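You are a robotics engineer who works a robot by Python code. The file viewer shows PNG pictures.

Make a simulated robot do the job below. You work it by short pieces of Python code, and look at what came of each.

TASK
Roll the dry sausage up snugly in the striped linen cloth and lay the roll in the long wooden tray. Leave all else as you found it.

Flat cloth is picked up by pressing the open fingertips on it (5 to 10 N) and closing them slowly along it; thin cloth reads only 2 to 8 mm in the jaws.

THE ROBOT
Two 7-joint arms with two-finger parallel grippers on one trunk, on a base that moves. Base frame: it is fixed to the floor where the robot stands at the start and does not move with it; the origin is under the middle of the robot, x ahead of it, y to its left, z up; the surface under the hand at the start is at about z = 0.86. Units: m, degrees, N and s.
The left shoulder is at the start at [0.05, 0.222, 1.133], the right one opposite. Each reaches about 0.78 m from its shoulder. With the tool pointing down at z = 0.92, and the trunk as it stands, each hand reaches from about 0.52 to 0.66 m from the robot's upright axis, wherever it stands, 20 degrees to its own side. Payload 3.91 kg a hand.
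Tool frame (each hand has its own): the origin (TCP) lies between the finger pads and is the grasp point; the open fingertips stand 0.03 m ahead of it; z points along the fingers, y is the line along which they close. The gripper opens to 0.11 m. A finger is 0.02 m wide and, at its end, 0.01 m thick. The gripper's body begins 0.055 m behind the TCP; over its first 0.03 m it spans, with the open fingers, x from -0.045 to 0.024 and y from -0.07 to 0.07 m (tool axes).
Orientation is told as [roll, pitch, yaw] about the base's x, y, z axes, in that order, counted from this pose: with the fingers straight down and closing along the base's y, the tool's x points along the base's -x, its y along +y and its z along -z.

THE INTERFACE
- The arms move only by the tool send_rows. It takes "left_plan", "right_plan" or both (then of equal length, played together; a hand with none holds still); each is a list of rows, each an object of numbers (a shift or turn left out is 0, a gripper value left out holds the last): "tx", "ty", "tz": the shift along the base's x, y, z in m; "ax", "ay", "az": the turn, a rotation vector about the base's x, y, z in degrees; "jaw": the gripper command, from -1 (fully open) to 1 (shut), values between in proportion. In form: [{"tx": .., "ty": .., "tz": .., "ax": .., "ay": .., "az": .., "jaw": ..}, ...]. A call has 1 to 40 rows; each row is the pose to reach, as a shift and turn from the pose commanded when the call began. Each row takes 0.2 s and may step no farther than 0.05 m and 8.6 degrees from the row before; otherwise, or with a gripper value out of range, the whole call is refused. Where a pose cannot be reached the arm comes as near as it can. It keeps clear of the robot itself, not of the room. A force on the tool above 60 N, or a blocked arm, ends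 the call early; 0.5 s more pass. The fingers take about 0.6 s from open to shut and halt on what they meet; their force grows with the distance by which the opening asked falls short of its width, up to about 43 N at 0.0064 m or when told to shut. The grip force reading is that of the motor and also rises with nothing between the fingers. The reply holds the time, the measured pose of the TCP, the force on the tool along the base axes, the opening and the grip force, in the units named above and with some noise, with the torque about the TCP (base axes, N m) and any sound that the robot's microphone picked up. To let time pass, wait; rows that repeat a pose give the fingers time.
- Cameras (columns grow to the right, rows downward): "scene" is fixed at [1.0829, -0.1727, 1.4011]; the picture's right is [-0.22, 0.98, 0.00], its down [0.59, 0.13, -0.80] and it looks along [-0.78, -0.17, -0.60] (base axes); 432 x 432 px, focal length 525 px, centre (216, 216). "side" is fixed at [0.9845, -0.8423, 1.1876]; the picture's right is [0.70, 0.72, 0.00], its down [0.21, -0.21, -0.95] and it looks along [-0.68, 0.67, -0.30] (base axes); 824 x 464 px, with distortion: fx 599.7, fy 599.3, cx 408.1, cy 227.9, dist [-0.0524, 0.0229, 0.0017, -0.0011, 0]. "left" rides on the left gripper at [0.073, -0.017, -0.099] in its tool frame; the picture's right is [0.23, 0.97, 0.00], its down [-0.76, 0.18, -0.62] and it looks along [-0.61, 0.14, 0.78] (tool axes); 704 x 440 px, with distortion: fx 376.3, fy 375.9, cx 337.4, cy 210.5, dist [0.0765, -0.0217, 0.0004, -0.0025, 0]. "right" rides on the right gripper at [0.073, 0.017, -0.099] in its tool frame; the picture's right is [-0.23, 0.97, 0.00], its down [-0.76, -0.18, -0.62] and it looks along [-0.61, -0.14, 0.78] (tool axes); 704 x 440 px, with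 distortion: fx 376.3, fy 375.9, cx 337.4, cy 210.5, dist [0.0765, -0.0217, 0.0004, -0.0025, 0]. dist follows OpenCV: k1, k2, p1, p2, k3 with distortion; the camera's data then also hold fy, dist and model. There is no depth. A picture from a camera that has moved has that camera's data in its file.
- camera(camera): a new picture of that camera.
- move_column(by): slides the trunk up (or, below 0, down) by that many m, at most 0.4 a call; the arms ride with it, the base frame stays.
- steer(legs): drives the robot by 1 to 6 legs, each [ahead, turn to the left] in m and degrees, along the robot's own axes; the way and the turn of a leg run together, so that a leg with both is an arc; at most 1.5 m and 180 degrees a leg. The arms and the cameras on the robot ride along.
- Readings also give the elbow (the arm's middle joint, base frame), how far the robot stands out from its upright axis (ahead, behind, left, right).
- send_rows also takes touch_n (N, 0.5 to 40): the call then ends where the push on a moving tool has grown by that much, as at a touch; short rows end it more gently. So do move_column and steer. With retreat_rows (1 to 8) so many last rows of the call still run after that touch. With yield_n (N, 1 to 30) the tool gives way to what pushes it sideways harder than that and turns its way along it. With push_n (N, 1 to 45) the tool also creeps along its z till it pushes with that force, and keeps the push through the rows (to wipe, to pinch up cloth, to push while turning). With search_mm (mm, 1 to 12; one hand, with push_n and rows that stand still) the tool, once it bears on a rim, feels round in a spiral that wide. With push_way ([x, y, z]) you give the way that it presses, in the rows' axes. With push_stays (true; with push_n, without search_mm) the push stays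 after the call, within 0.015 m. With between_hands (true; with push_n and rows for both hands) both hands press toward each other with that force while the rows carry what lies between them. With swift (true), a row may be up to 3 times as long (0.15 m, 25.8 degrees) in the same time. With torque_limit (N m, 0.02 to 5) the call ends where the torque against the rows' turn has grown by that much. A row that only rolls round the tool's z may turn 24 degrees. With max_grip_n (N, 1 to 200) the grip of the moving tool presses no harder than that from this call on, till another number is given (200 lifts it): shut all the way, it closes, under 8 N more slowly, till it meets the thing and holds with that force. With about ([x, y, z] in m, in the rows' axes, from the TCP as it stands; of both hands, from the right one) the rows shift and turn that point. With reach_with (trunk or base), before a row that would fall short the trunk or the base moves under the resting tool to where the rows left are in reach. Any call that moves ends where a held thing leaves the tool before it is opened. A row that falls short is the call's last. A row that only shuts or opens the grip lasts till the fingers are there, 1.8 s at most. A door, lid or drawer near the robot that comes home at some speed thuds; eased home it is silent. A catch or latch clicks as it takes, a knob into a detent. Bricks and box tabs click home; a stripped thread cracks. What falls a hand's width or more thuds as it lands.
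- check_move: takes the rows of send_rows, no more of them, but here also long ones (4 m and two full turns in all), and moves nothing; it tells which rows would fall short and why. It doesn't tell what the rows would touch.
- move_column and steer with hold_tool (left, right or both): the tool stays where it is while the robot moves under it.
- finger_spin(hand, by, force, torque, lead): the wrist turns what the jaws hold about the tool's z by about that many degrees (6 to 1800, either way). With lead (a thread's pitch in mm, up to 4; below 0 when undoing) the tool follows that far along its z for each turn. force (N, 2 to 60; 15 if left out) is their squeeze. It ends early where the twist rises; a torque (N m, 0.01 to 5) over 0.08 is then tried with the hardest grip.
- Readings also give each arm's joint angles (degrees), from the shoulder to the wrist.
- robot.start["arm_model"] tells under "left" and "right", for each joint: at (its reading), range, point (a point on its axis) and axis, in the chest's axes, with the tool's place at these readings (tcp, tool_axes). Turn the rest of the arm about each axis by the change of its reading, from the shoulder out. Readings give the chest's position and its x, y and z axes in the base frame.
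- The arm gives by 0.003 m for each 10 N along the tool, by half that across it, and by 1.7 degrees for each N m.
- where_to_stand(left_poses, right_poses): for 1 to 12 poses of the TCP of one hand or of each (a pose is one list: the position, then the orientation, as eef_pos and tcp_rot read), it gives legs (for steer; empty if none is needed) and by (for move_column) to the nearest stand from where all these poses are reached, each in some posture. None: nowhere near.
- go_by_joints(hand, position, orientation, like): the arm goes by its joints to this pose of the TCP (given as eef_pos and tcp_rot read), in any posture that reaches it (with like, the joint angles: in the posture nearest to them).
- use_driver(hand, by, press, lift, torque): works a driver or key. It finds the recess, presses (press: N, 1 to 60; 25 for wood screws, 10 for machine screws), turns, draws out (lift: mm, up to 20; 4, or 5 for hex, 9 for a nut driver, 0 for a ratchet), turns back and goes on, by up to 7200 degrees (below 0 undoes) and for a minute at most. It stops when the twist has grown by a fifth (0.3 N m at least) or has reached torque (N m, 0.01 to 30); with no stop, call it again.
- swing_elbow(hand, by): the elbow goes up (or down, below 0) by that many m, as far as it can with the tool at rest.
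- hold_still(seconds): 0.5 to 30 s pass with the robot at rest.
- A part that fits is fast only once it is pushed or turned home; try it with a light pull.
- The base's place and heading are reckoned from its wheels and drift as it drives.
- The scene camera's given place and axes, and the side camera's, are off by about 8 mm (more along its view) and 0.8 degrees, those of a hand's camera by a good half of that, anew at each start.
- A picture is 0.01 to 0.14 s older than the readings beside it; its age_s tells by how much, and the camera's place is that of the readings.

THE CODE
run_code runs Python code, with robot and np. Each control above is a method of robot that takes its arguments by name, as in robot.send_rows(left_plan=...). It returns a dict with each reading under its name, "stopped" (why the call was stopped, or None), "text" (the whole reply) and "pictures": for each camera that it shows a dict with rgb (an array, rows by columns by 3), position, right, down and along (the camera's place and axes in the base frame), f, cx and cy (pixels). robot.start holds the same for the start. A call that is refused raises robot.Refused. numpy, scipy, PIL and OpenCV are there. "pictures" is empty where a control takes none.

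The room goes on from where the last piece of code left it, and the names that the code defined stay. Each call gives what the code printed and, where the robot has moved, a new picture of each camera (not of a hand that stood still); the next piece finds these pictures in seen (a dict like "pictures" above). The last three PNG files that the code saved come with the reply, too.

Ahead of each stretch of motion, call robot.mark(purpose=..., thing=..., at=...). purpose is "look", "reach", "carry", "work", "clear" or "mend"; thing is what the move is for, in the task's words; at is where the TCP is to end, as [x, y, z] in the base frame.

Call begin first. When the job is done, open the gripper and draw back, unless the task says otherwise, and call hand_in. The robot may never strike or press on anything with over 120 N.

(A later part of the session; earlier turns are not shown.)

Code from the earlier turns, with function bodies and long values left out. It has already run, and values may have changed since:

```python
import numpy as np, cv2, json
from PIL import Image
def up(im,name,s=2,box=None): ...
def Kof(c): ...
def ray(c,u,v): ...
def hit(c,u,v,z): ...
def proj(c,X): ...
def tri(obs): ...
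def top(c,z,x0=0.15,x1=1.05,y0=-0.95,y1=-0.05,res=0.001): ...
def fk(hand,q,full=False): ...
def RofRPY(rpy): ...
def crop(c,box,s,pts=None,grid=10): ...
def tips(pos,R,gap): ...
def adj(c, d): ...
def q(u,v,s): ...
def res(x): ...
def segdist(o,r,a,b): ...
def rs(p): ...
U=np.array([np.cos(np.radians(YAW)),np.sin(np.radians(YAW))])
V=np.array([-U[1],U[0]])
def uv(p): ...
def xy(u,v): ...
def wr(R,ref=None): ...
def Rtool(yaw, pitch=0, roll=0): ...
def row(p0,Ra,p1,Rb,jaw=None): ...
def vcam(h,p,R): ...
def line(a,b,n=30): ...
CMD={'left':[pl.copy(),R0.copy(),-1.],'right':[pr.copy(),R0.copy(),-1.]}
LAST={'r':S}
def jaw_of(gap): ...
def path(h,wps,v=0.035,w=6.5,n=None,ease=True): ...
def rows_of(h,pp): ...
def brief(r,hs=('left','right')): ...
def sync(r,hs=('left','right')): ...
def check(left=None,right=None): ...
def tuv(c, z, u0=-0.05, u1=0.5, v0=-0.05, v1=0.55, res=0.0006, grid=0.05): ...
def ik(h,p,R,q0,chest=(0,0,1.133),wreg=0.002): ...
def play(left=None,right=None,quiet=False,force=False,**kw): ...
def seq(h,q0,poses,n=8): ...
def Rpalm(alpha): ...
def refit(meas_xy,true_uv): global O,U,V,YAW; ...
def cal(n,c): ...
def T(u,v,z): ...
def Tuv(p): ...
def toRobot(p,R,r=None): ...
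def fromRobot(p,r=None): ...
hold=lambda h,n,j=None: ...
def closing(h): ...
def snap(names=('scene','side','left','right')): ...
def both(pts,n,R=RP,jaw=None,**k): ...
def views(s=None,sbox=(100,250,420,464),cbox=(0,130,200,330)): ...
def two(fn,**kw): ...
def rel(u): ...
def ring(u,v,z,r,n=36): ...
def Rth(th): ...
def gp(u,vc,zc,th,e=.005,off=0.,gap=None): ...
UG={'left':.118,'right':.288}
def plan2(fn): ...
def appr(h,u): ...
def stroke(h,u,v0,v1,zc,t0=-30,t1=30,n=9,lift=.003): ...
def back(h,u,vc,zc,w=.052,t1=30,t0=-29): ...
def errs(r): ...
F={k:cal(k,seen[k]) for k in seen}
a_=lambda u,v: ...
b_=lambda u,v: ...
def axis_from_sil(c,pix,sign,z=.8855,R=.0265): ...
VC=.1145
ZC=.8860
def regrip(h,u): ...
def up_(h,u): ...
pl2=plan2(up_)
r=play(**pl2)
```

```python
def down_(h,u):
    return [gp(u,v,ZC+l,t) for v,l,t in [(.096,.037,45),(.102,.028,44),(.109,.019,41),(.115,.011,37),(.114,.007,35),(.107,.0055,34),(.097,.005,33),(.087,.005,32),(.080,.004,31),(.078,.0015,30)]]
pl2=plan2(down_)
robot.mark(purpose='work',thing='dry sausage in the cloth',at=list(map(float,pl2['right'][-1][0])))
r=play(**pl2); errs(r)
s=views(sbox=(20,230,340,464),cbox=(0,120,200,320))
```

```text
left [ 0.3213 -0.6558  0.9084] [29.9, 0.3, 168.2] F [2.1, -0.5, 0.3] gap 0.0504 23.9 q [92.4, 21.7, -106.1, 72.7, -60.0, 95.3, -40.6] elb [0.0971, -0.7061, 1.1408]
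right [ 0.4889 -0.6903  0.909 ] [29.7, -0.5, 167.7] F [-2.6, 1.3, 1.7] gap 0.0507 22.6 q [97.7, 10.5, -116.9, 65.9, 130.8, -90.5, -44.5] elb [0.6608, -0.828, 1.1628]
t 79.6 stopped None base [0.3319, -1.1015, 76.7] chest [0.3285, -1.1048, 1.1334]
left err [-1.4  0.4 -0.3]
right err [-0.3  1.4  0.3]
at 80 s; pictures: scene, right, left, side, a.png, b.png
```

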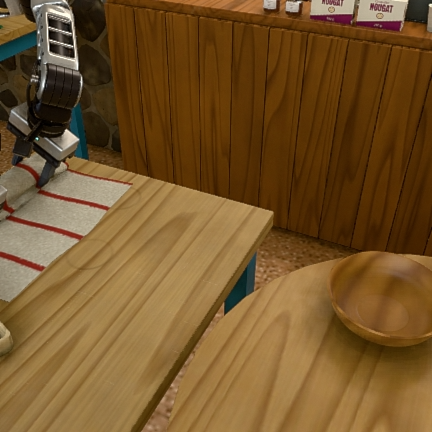

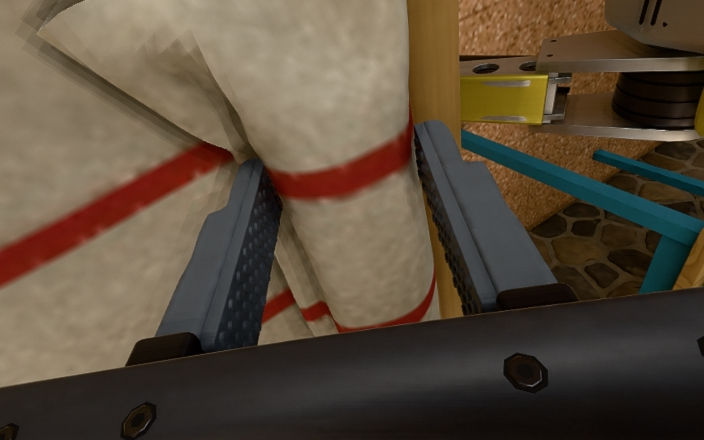

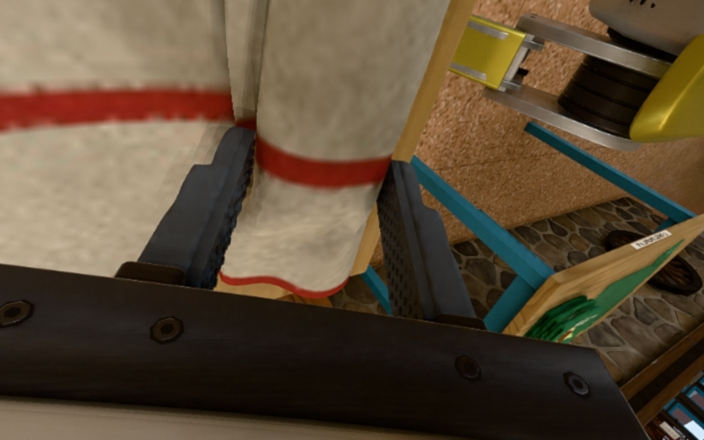

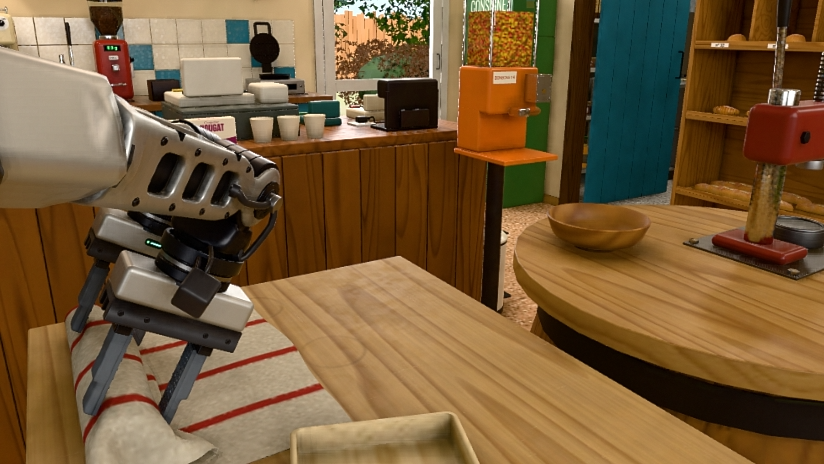

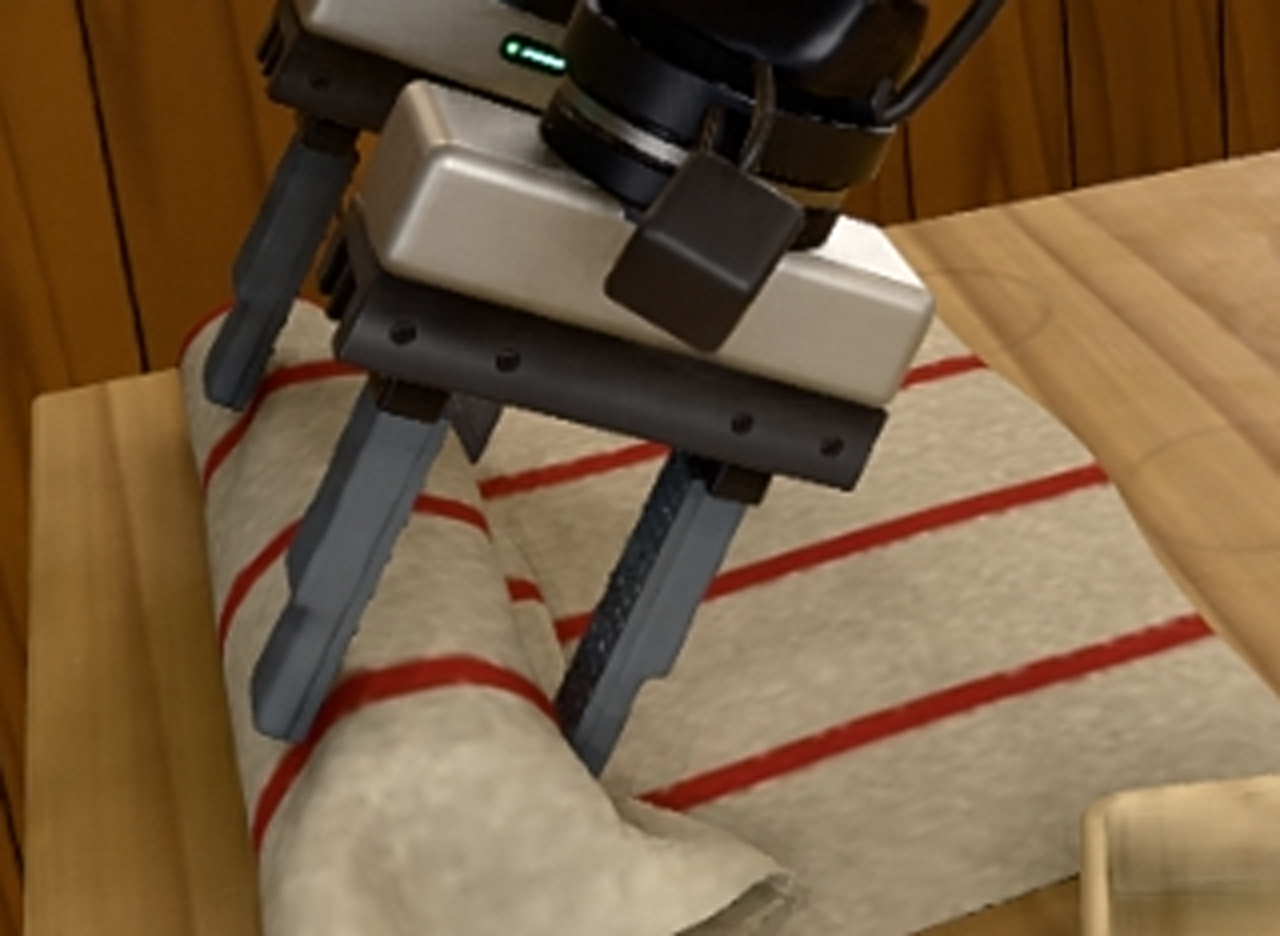

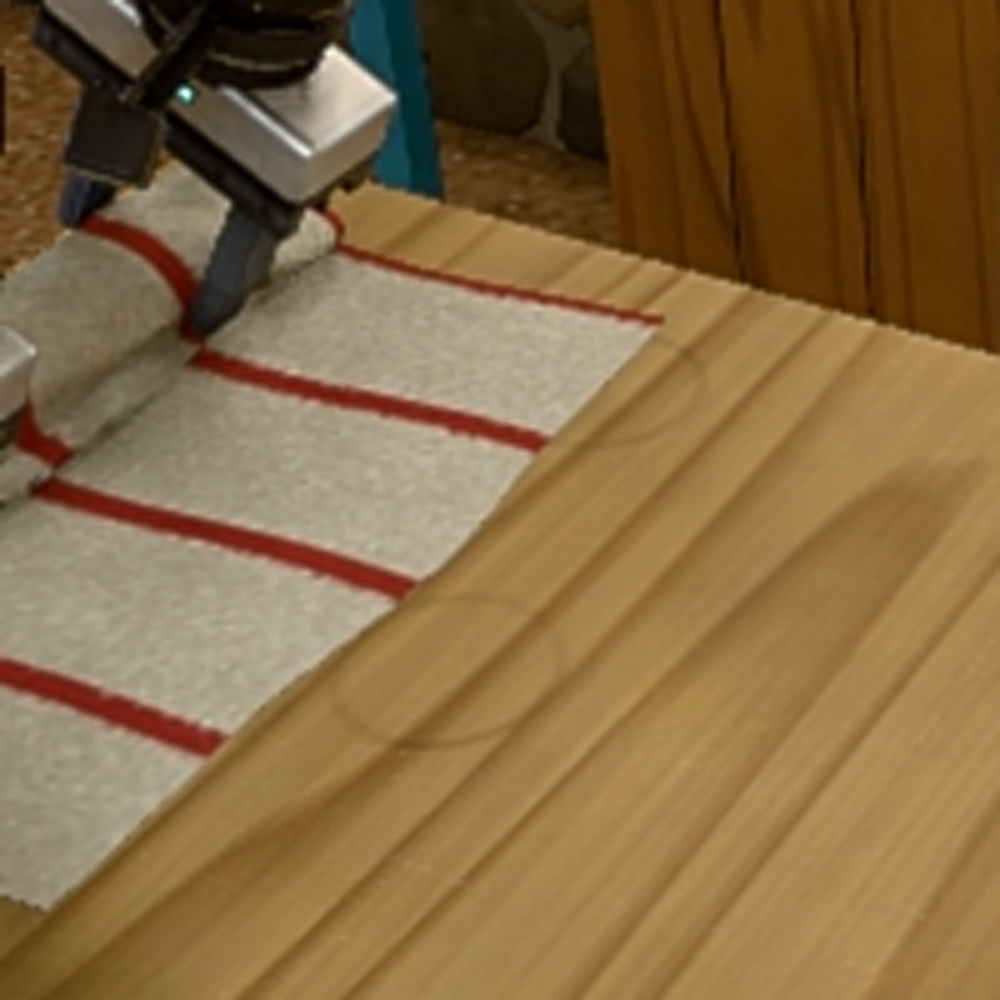

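```python
F={k:cal(k,seen[k]) for k in seen}
def enh(im,g=1.0):
    im=im.astype(np.float32); lo,hi=np.percentile(im,1),np.percentile(im,99.5)
    return (np.clip((im-lo)/(hi-lo),0,1)**g*255).astype(np.uint8)
Image.fromarray(enh(crop(F['right'],(0,0,460,360),3))).save('a.png')
Image.fromarray(enh(crop(F['left'],(150,0,460,320),3))).save('b.png')
def avg(n,k=6):
    ims=[robot.camera(camera=n)['pictures'][n] for i in range(k)]
    c=cal(n,ims[0]); c['rgb']=np.mean([i['rgb'] for i in ims],0).astype(np.uint8); return c
Image.fromarray(enh(crop(avg('scene'),(0,150,90,240),12))).save('c.png')
print('tail',[Tuv(hit(F['scene'],*b_(u,v),.86))[:2] for u,v in[(662,320),(547,442),(415,588),(222,745)]])
print('corner R',Tuv(hit(F['right'],40,33,.865)),'mid bulge',Tuv(hit(F['right'],304,315,.865)),Tuv(hit(F['scene'],*b_(65,460),.865)),'L',Tuv(hit(F['scene'],*b_(343,232),.868)))
```

```text
tail [array([0.0342, 0.2472]), array([0.1184, 0.2533]), array([0.2053, 0.2613]), array([0.2928, 0.2547])]
corner R [0.3496 0.1366 0.865 ] mid bulge [0.206  0.1105 0.865 ] [0.2056 0.1137 0.865 ] L [0.0458 0.1085 0.868 ]
at 80 s; pictures: a.png, b.png, c.png
```

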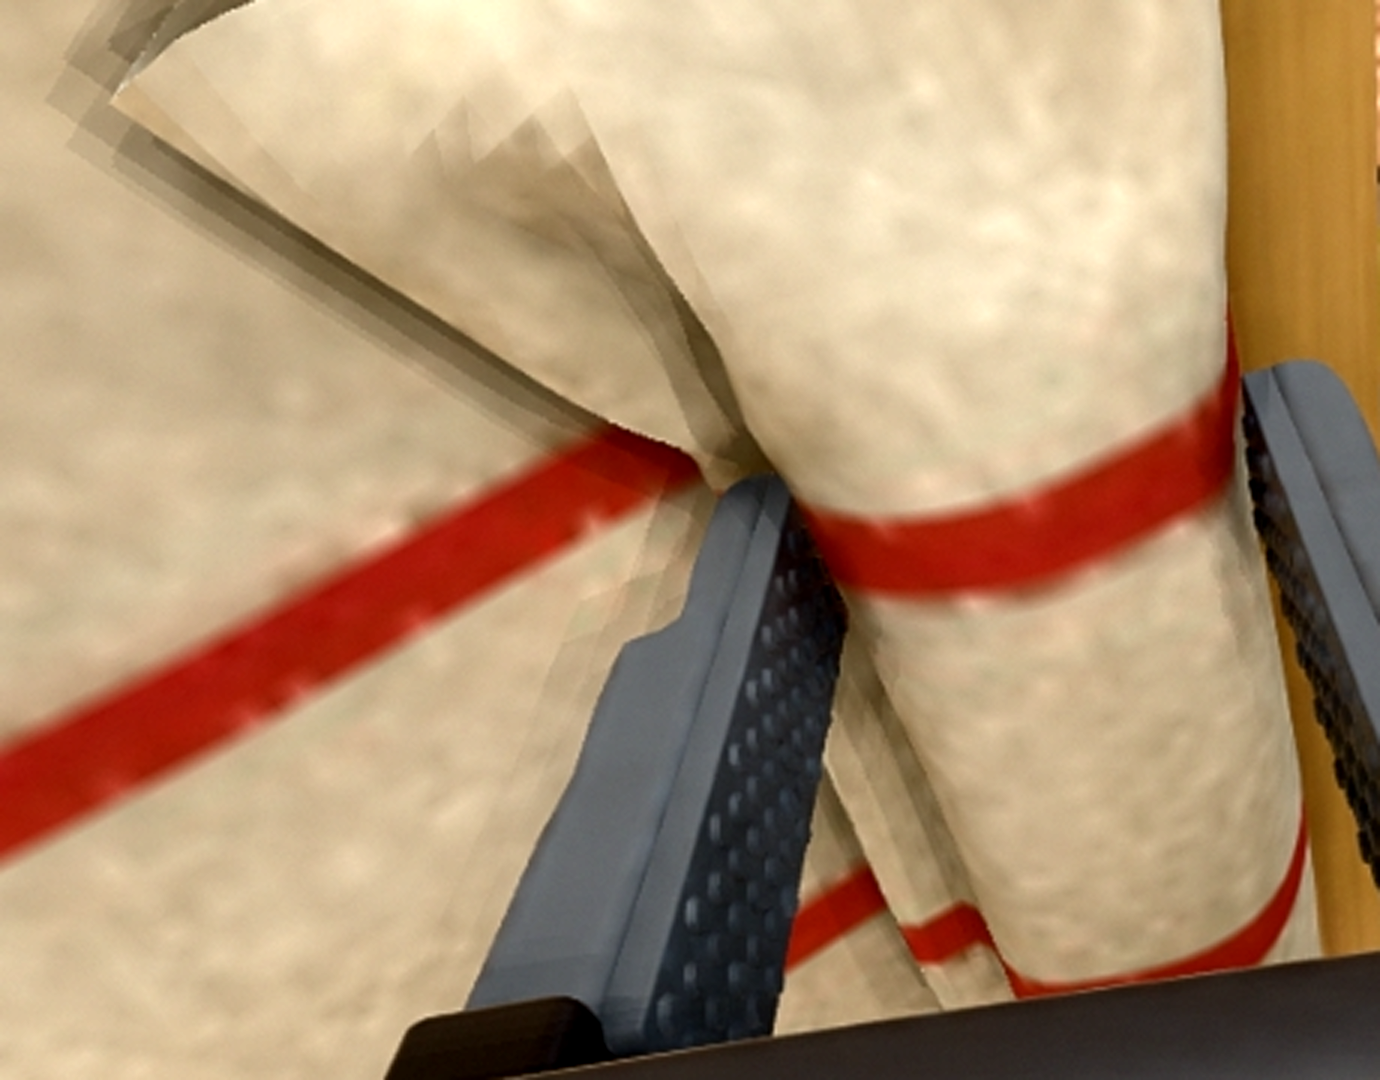

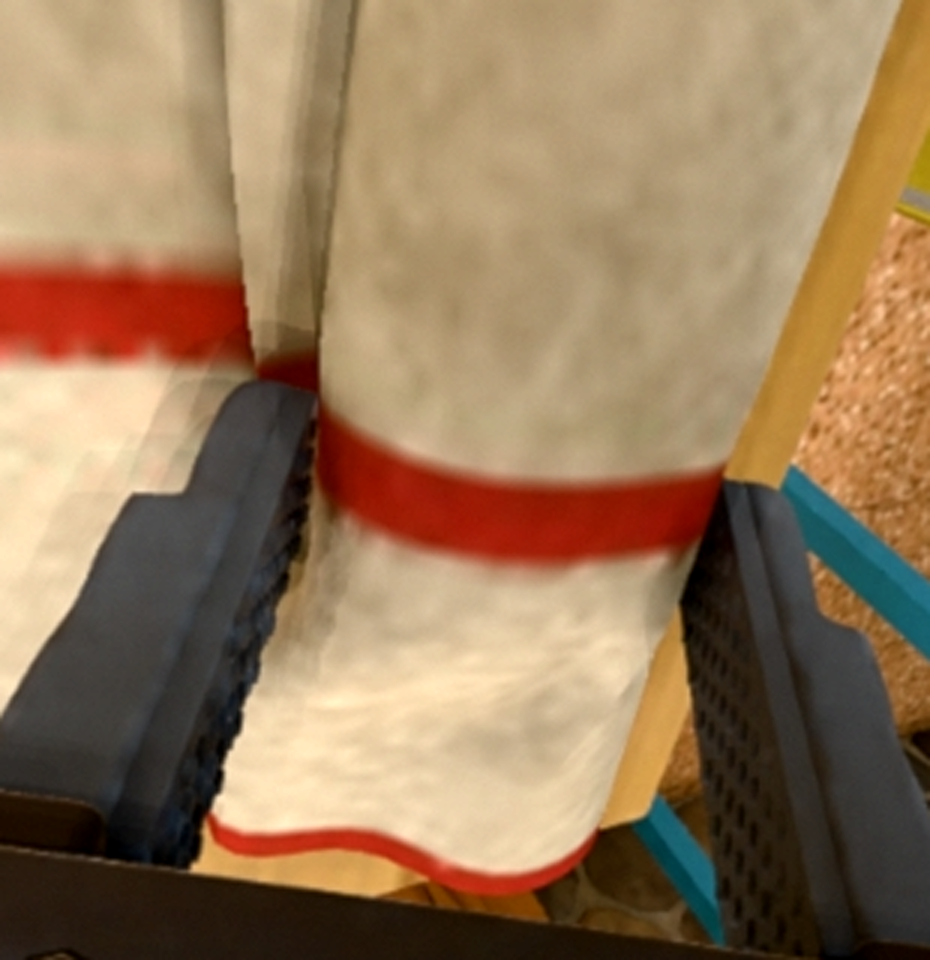

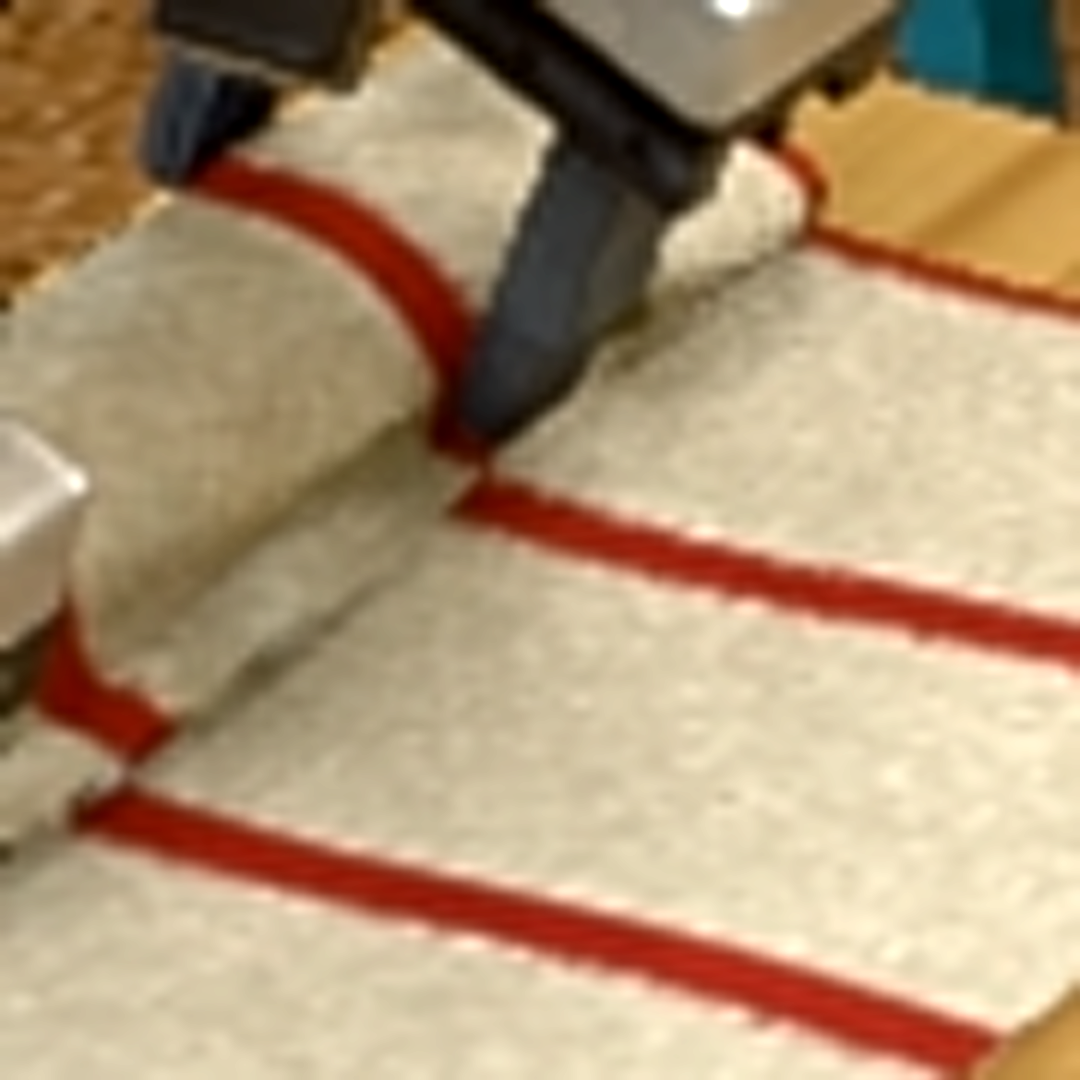

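```python
VC=.0785;ZC=.8865
def back(h,u,vc,zc,w=.052,t1=30,t0=-29):
    return [gp(u,vc,zc+.001,t1-2,off=-.002,gap=w+.008),gp(u,vc,zc+.0015,t1-8,off=0,gap=w+.018)]+[gp(u,vc,zc+.0015,t,gap=w+.020) for t in np.linspace(t1-8,t0+4,7)[1:]]+[gp(u,vc,zc+.0005,t0,off=.002,gap=w+.011),gp(u,vc,zc,t0)]
robot.mark(purpose='reach',thing='dry sausage in the cloth',at=list(map(float,gp(UG['left'],VC,ZC,-29)[0])))
r=play(left=back('left',UG['left'],VC,ZC)); errs(r); brief(r,('right',))
mid=snap(('scene','side','left'))
Image.fromarray(crop(mid['left'],(0,0,704,440),1.5)).save('c.png')
s=views(mid,sbox=(20,230,340,464),cbox=(0,120,200,320))
```

```text
left [ 0.3171 -0.6796  0.9061] [-29.2, 0.3, 167.8] F [0.2, -1.7, -0.9] gap 0.0562 0.7 q [105.3, 33.6, -119.1, 127.0, -123.1, 69.8, 13.7] elb [0.0357, -0.7266, 1.1897]
t 82.1 stopped None base [0.3319, -1.1015, 76.7] chest [0.3298, -1.1047, 1.1299]
left err [-0.6 -0.1 -1.8]
right err [ 0.9  0.6 -0.2]
right [ 0.4899 -0.6913  0.9085] [30.0, -0.1, 167.4] F [-1.0, 0.5, 3.8] gap 0.0509 23.2 q [98.8, 10.1, -118.5, 65.6, 132.4, -90.4, -44.7] elb [0.66, -0.8281, 1.1677]
t 82.1 stopped None base [0.3319, -1.1015, 76.7] chest [0.3298, -1.1047, 1.1299]
at 83 s; pictures: scene, left, side, c.png, a.png, b.png
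```

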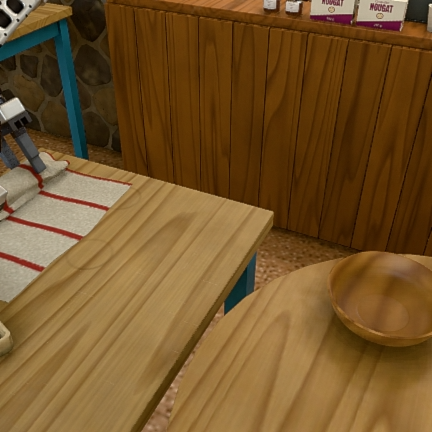

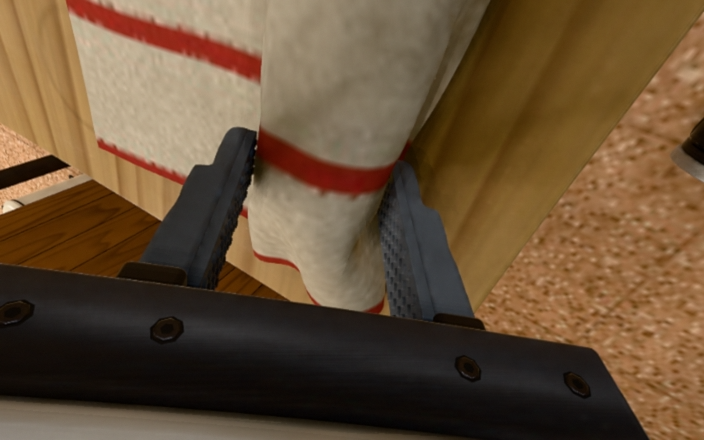

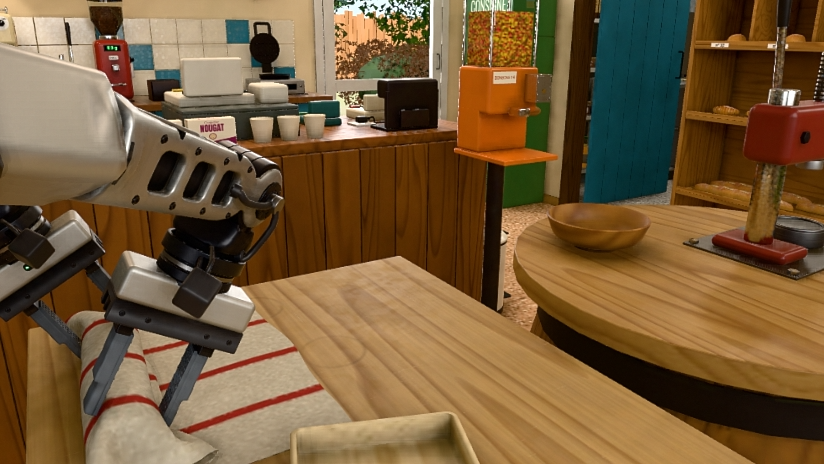

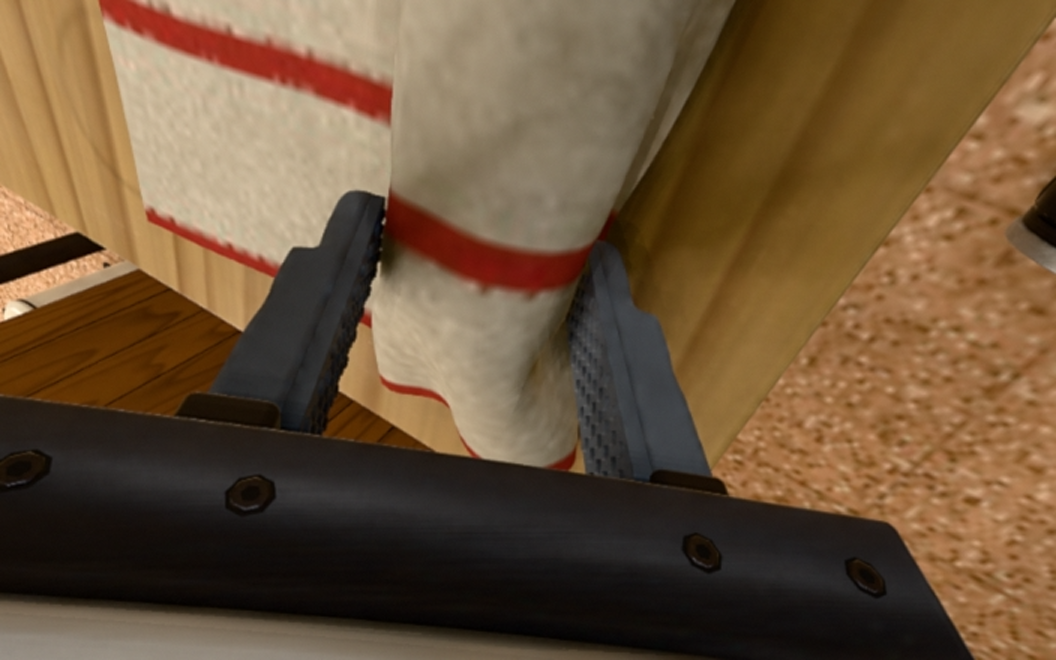

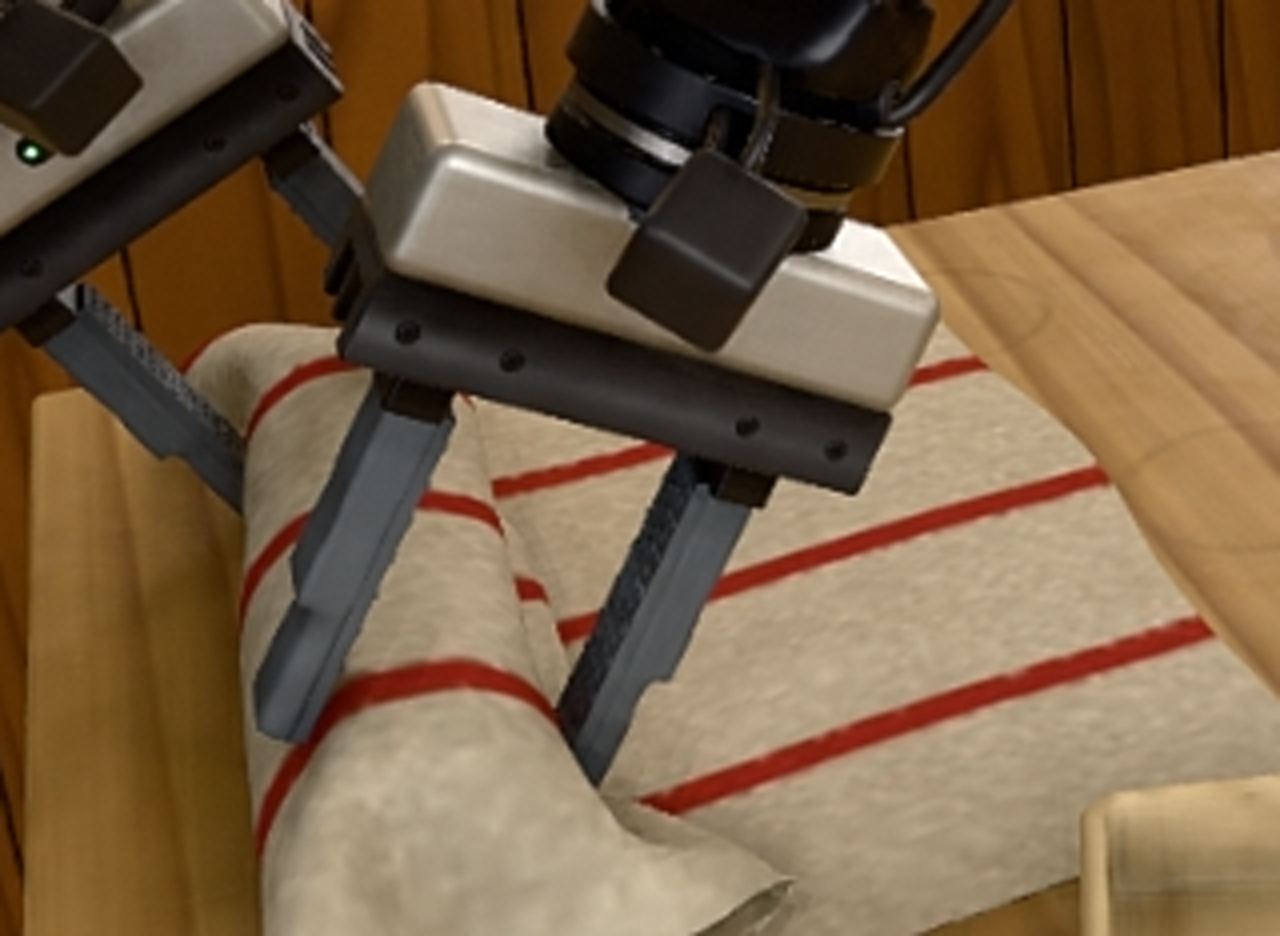

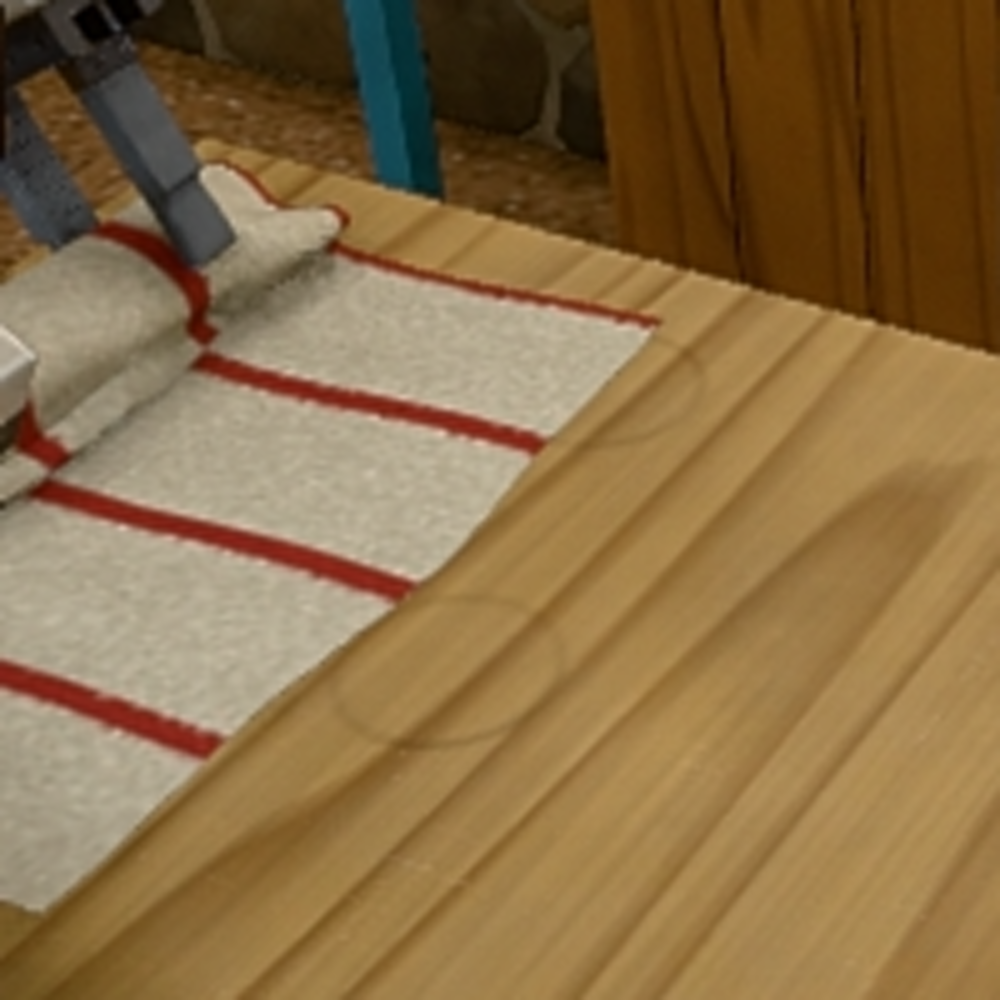

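```python
robot.mark(purpose='reach',thing='dry sausage in the cloth',at=list(map(float,gp(UG['right'],VC,ZC,-29)[0])))
pp=back('right',UG['right'],VC,ZC); r=play(right=pp+[pp[-1]]); errs(r); brief(r,('left',))
mid=snap(('scene','side','right'))
Image.fromarray(crop(mid['right'],(0,0,704,440),1.5)).save('c.png')
assert r['right_finger_force']>8 and r['left_finger_force']>8
pl2=plan2(lambda h,u:stroke(h,u,VC,VC+.026,ZC+.0012,-29,30,n=9,lift=.001))
robot.mark(purpose='work',thing='dry sausage in the cloth',at=list(map(float,pl2['right'][-1][0])))
r=play(**pl2); errs(r); VC+=.026
s=views(sbox=(20,230,340,464),cbox=(0,120,200,320))
```

```text
right [ 0.4854 -0.7128  0.9075] [-29.2, -0.3, 168.2] F [0.7, -1.0, -0.7] gap 0.052 0.2 q [115.2, 17.9, -127.8, 121.7, 63.1, -59.2, 21.4] elb [0.6925, -0.8648, 1.2407]
t 85.3 stopped None base [0.3319, -1.1015, 76.7] chest [0.3299, -1.1043, 1.1304]
left err [-1.2  1.9 -1.7]
right err [ 0.9  2.3 -0.4]
left [ 0.3169 -0.6775  0.9062] [-29.1, 0.3, 168.1] F [0.1, 1.8, 0.3] gap 0.0497 16.5 q [105.3, 33.7, -119.0, 126.9, -122.9, 69.9, 13.7] elb [0.0342, -0.7266, 1.191]
t 85.3 stopped None base [0.3319, -1.1015, 76.7] chest [0.3299, -1.1043, 1.1304]
Traceback (most recent call last):
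  File "code38", line 6, in <module>
    assert r['right_finger_force']>8 and r['left_finger_force']>8
           ^^^^^^^^^^^^^^^^^^^^^^^^^^^^^^^^^^^^^^^^^^^^^^^^^^^^^^
AssertionError
at 85 s; pictures: scene, right, side, c.png
```

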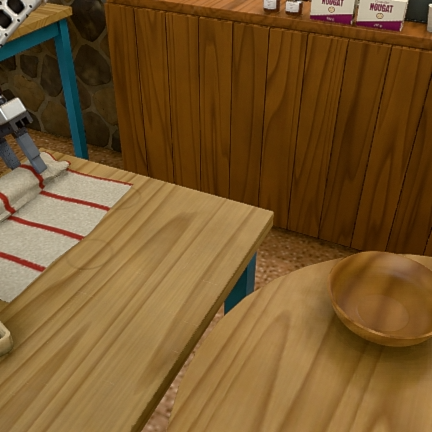

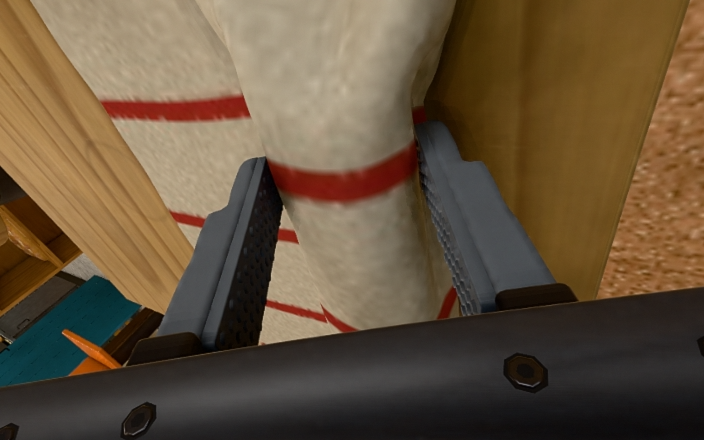

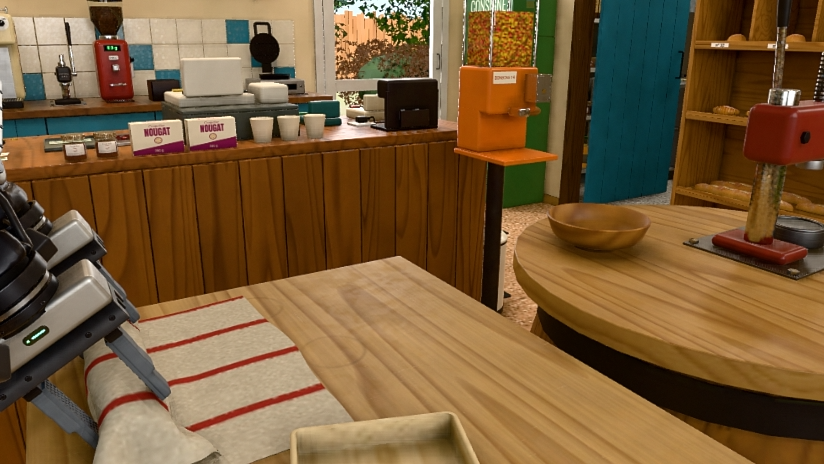

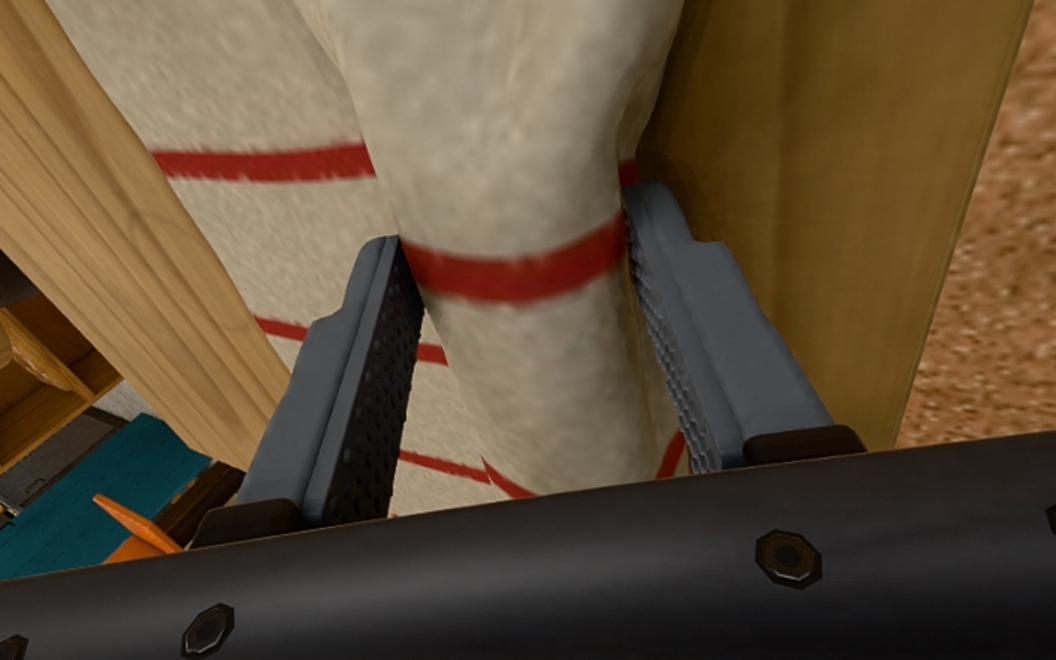

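```python
r=robot.camera(camera='right'); print({k:v for k,v in r.items() if 'finger' in k})
pl2=plan2(lambda h,u:stroke(h,u,VC,VC+.025,ZC+.0012,-29,30,n=9,lift=.001))
robot.mark(purpose='work',thing='dry sausage in the cloth',at=list(map(float,pl2['right'][-1][0])))
r=play(**pl2); errs(r); VC+=.025
s=views(sbox=(20,230,340,464),cbox=(0,120,200,320))
```

```text
{}
left [ 0.3288 -0.6297  0.9117] [30.2, 0.4, 167.8] F [-4.4, 1.7, 2.8] gap 0.0513 20.0 q [92.8, 17.2, -107.5, 62.4, -58.5, 98.2, -46.5] elb [0.1226, -0.7099, 1.1394]
right [ 0.4959 -0.6656  0.9106] [29.7, -0.1, 168.2] F [2.8, -1.0, -0.3] gap 0.052 21.3 q [95.6, 6.9, -115.5, 55.2, 129.4, -95.6, -49.1] elb [0.6427, -0.8217, 1.1488]
t 87.9 stopped None base [0.3319, -1.1015, 76.7] chest [0.33, -1.1044, 1.1297]
left err [0.5 2.  2.8]
right err [1.4 1.5 1.7]
at 88 s; pictures: scene, right, left, side, a.png, b.png
```

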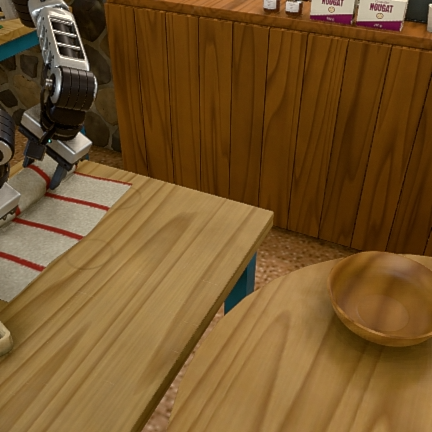

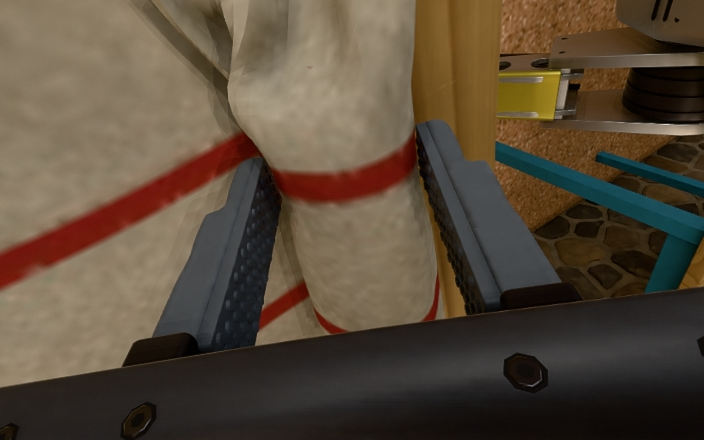

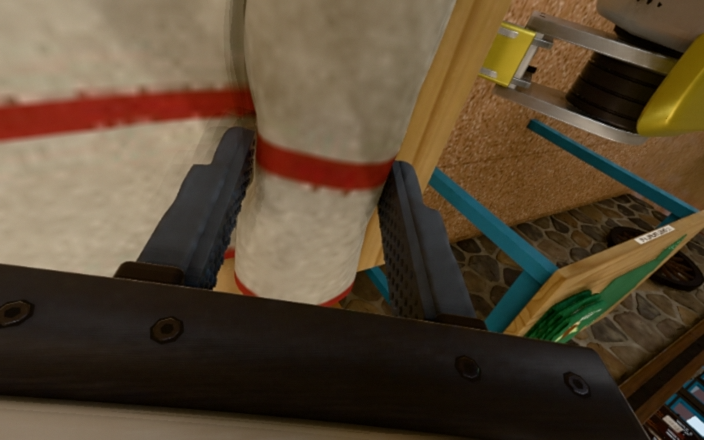

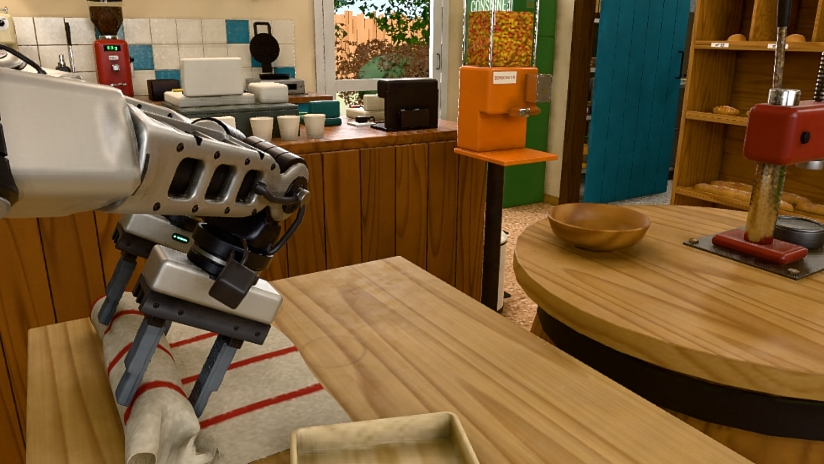

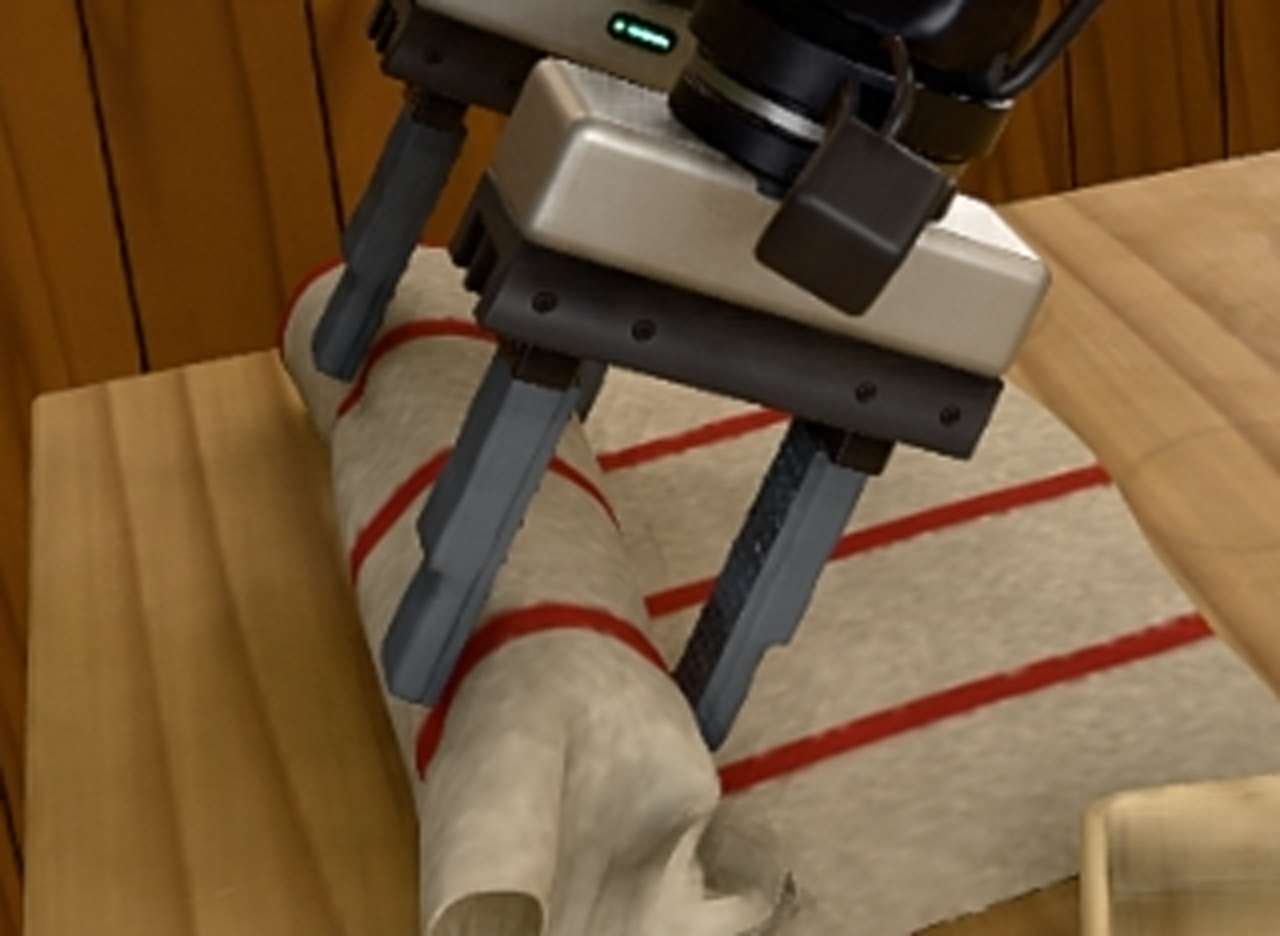

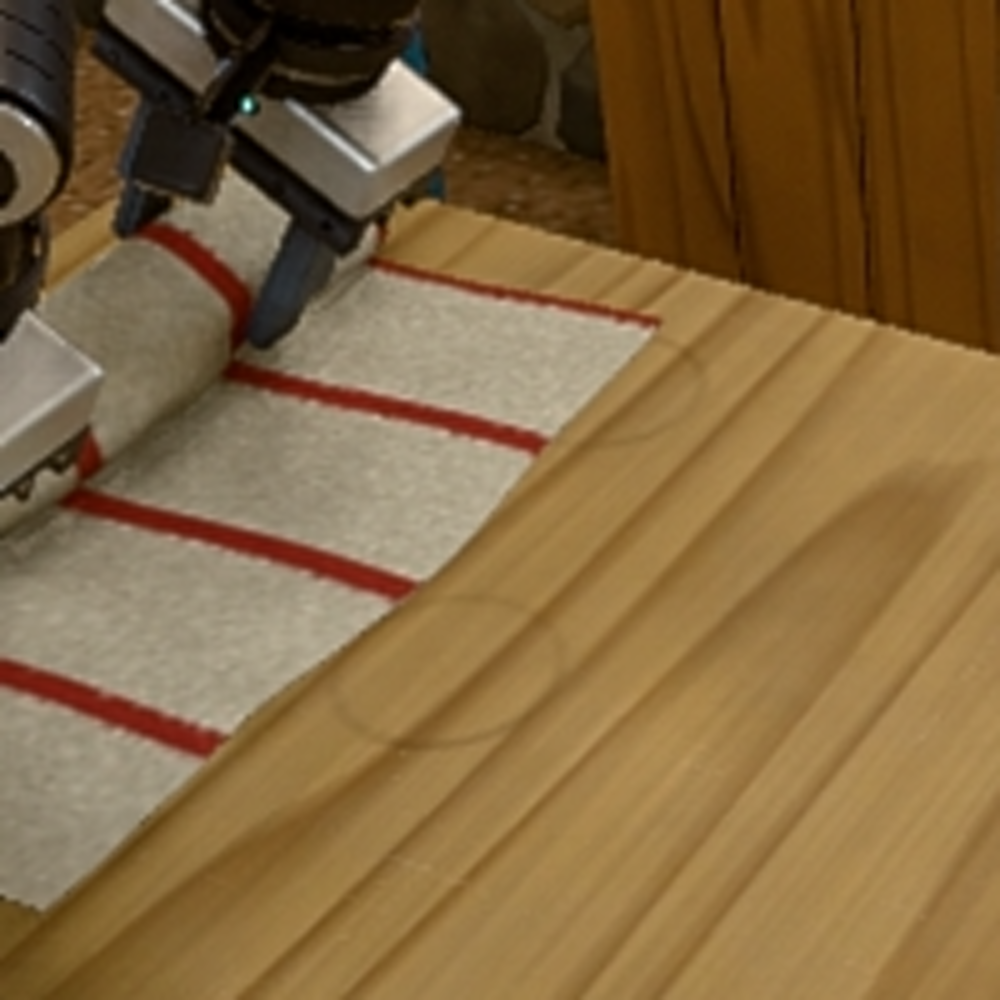

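```python
def ret_rows(u,v0,v1,zc,w=.053,t1=30,t0=-29,n=9):
    ths=np.linspace(t1,t0,n+1)[1:]; out=[]
    for i,t in enumerate(ths):
        g=w+(.016 if i==0 else .020 if i<n-2 else .017 if i==n-2 else .009)
        out.append(gp(u,v0+(v1-v0)*(i+1)/n,zc+(.0015 if i<n-1 else 0),t,gap=g))
    return out
def cycle(turn,v0,v1,zc,w=.053,t1=30,t0=-29,tt1=None,lift=.001):
    ret='left' if turn=='right' else 'right'
    p,R,_=CMD[ret]
    rr=[(p,R,jaw_of(w+.006))]+ret_rows(UG[ret],v0,v1,zc,w,t1,t0); rr.append((rr[-1][0],rr[-1][1],1.0))
    tt=[tuple(CMD[turn])]+stroke(turn,UG[turn],v0,v1,zc,t0,tt1 or t1,n=9,lift=lift); tt.append(tt[-1])
    return {turn:tt,ret:rr}
ZC=.8875; VC=.1045
p,R,_=CMD['left']; rr=[(p,R,jaw_of(.059))]+ret_rows(UG['left'],VC,VC,ZC); rr.append((rr[-1][0],rr[-1][1],1.0))
robot.mark(purpose='work',thing='dry sausage in the cloth',at=list(map(float,gp(UG['left'],VC+.01,ZC,30)[0])))
r=play(left=rr); errs(r); assert r['left_finger_force']>8
r=play(**cycle('left',VC,VC+.012,ZC)); errs(r); VC+=.012
s=views(sbox=(20,230,340,464),cbox=(0,120,200,320))
```

```text
left [ 0.3237 -0.6536  0.9079] [-29.2, 0.1, 168.1] F [1.4, -0.3, -0.2] gap 0.0446 17.6 q [107.6, 31.9, -121.1, 121.8, -120.4, 65.8, 10.6] elb [0.0442, -0.7254, 1.1991]
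t 92.0 stopped None base [0.3319, -1.1015, 76.7] chest [0.3289, -1.1049, 1.1302]
left err [ 0.5  0.7 -1. ]
right err [0.1 0.7 0.9]
left [ 0.3294 -0.6192  0.9105] [30.1, 0.3, 168.5] F [-1.1, 1.0, 4.5] gap 0.0444 17.7 q [93.2, 15.1, -110.0, 57.9, -56.8, 98.2, -49.1] elb [0.135, -0.7061, 1.1408]
right [ 0.4915 -0.6764  0.9075] [-29.2, -0.2, 168.0] F [-0.3, 0.1, 0.3] gap 0.049 19.6 q [114.1, 17.4, -127.9, 113.7, 66.4, -56.3, 14.1] elb [0.6909, -0.8631, 1.2352]
t 96.0 stopped None base [0.3319, -1.1015, 76.7] chest [0.3299, -1.1055, 1.1314]
left err [-1.1 -0.6  1.8]
right err [-0.6  1.1 -1.4]
at 96 s; pictures: scene, right, left, side, a.png, b.png
```

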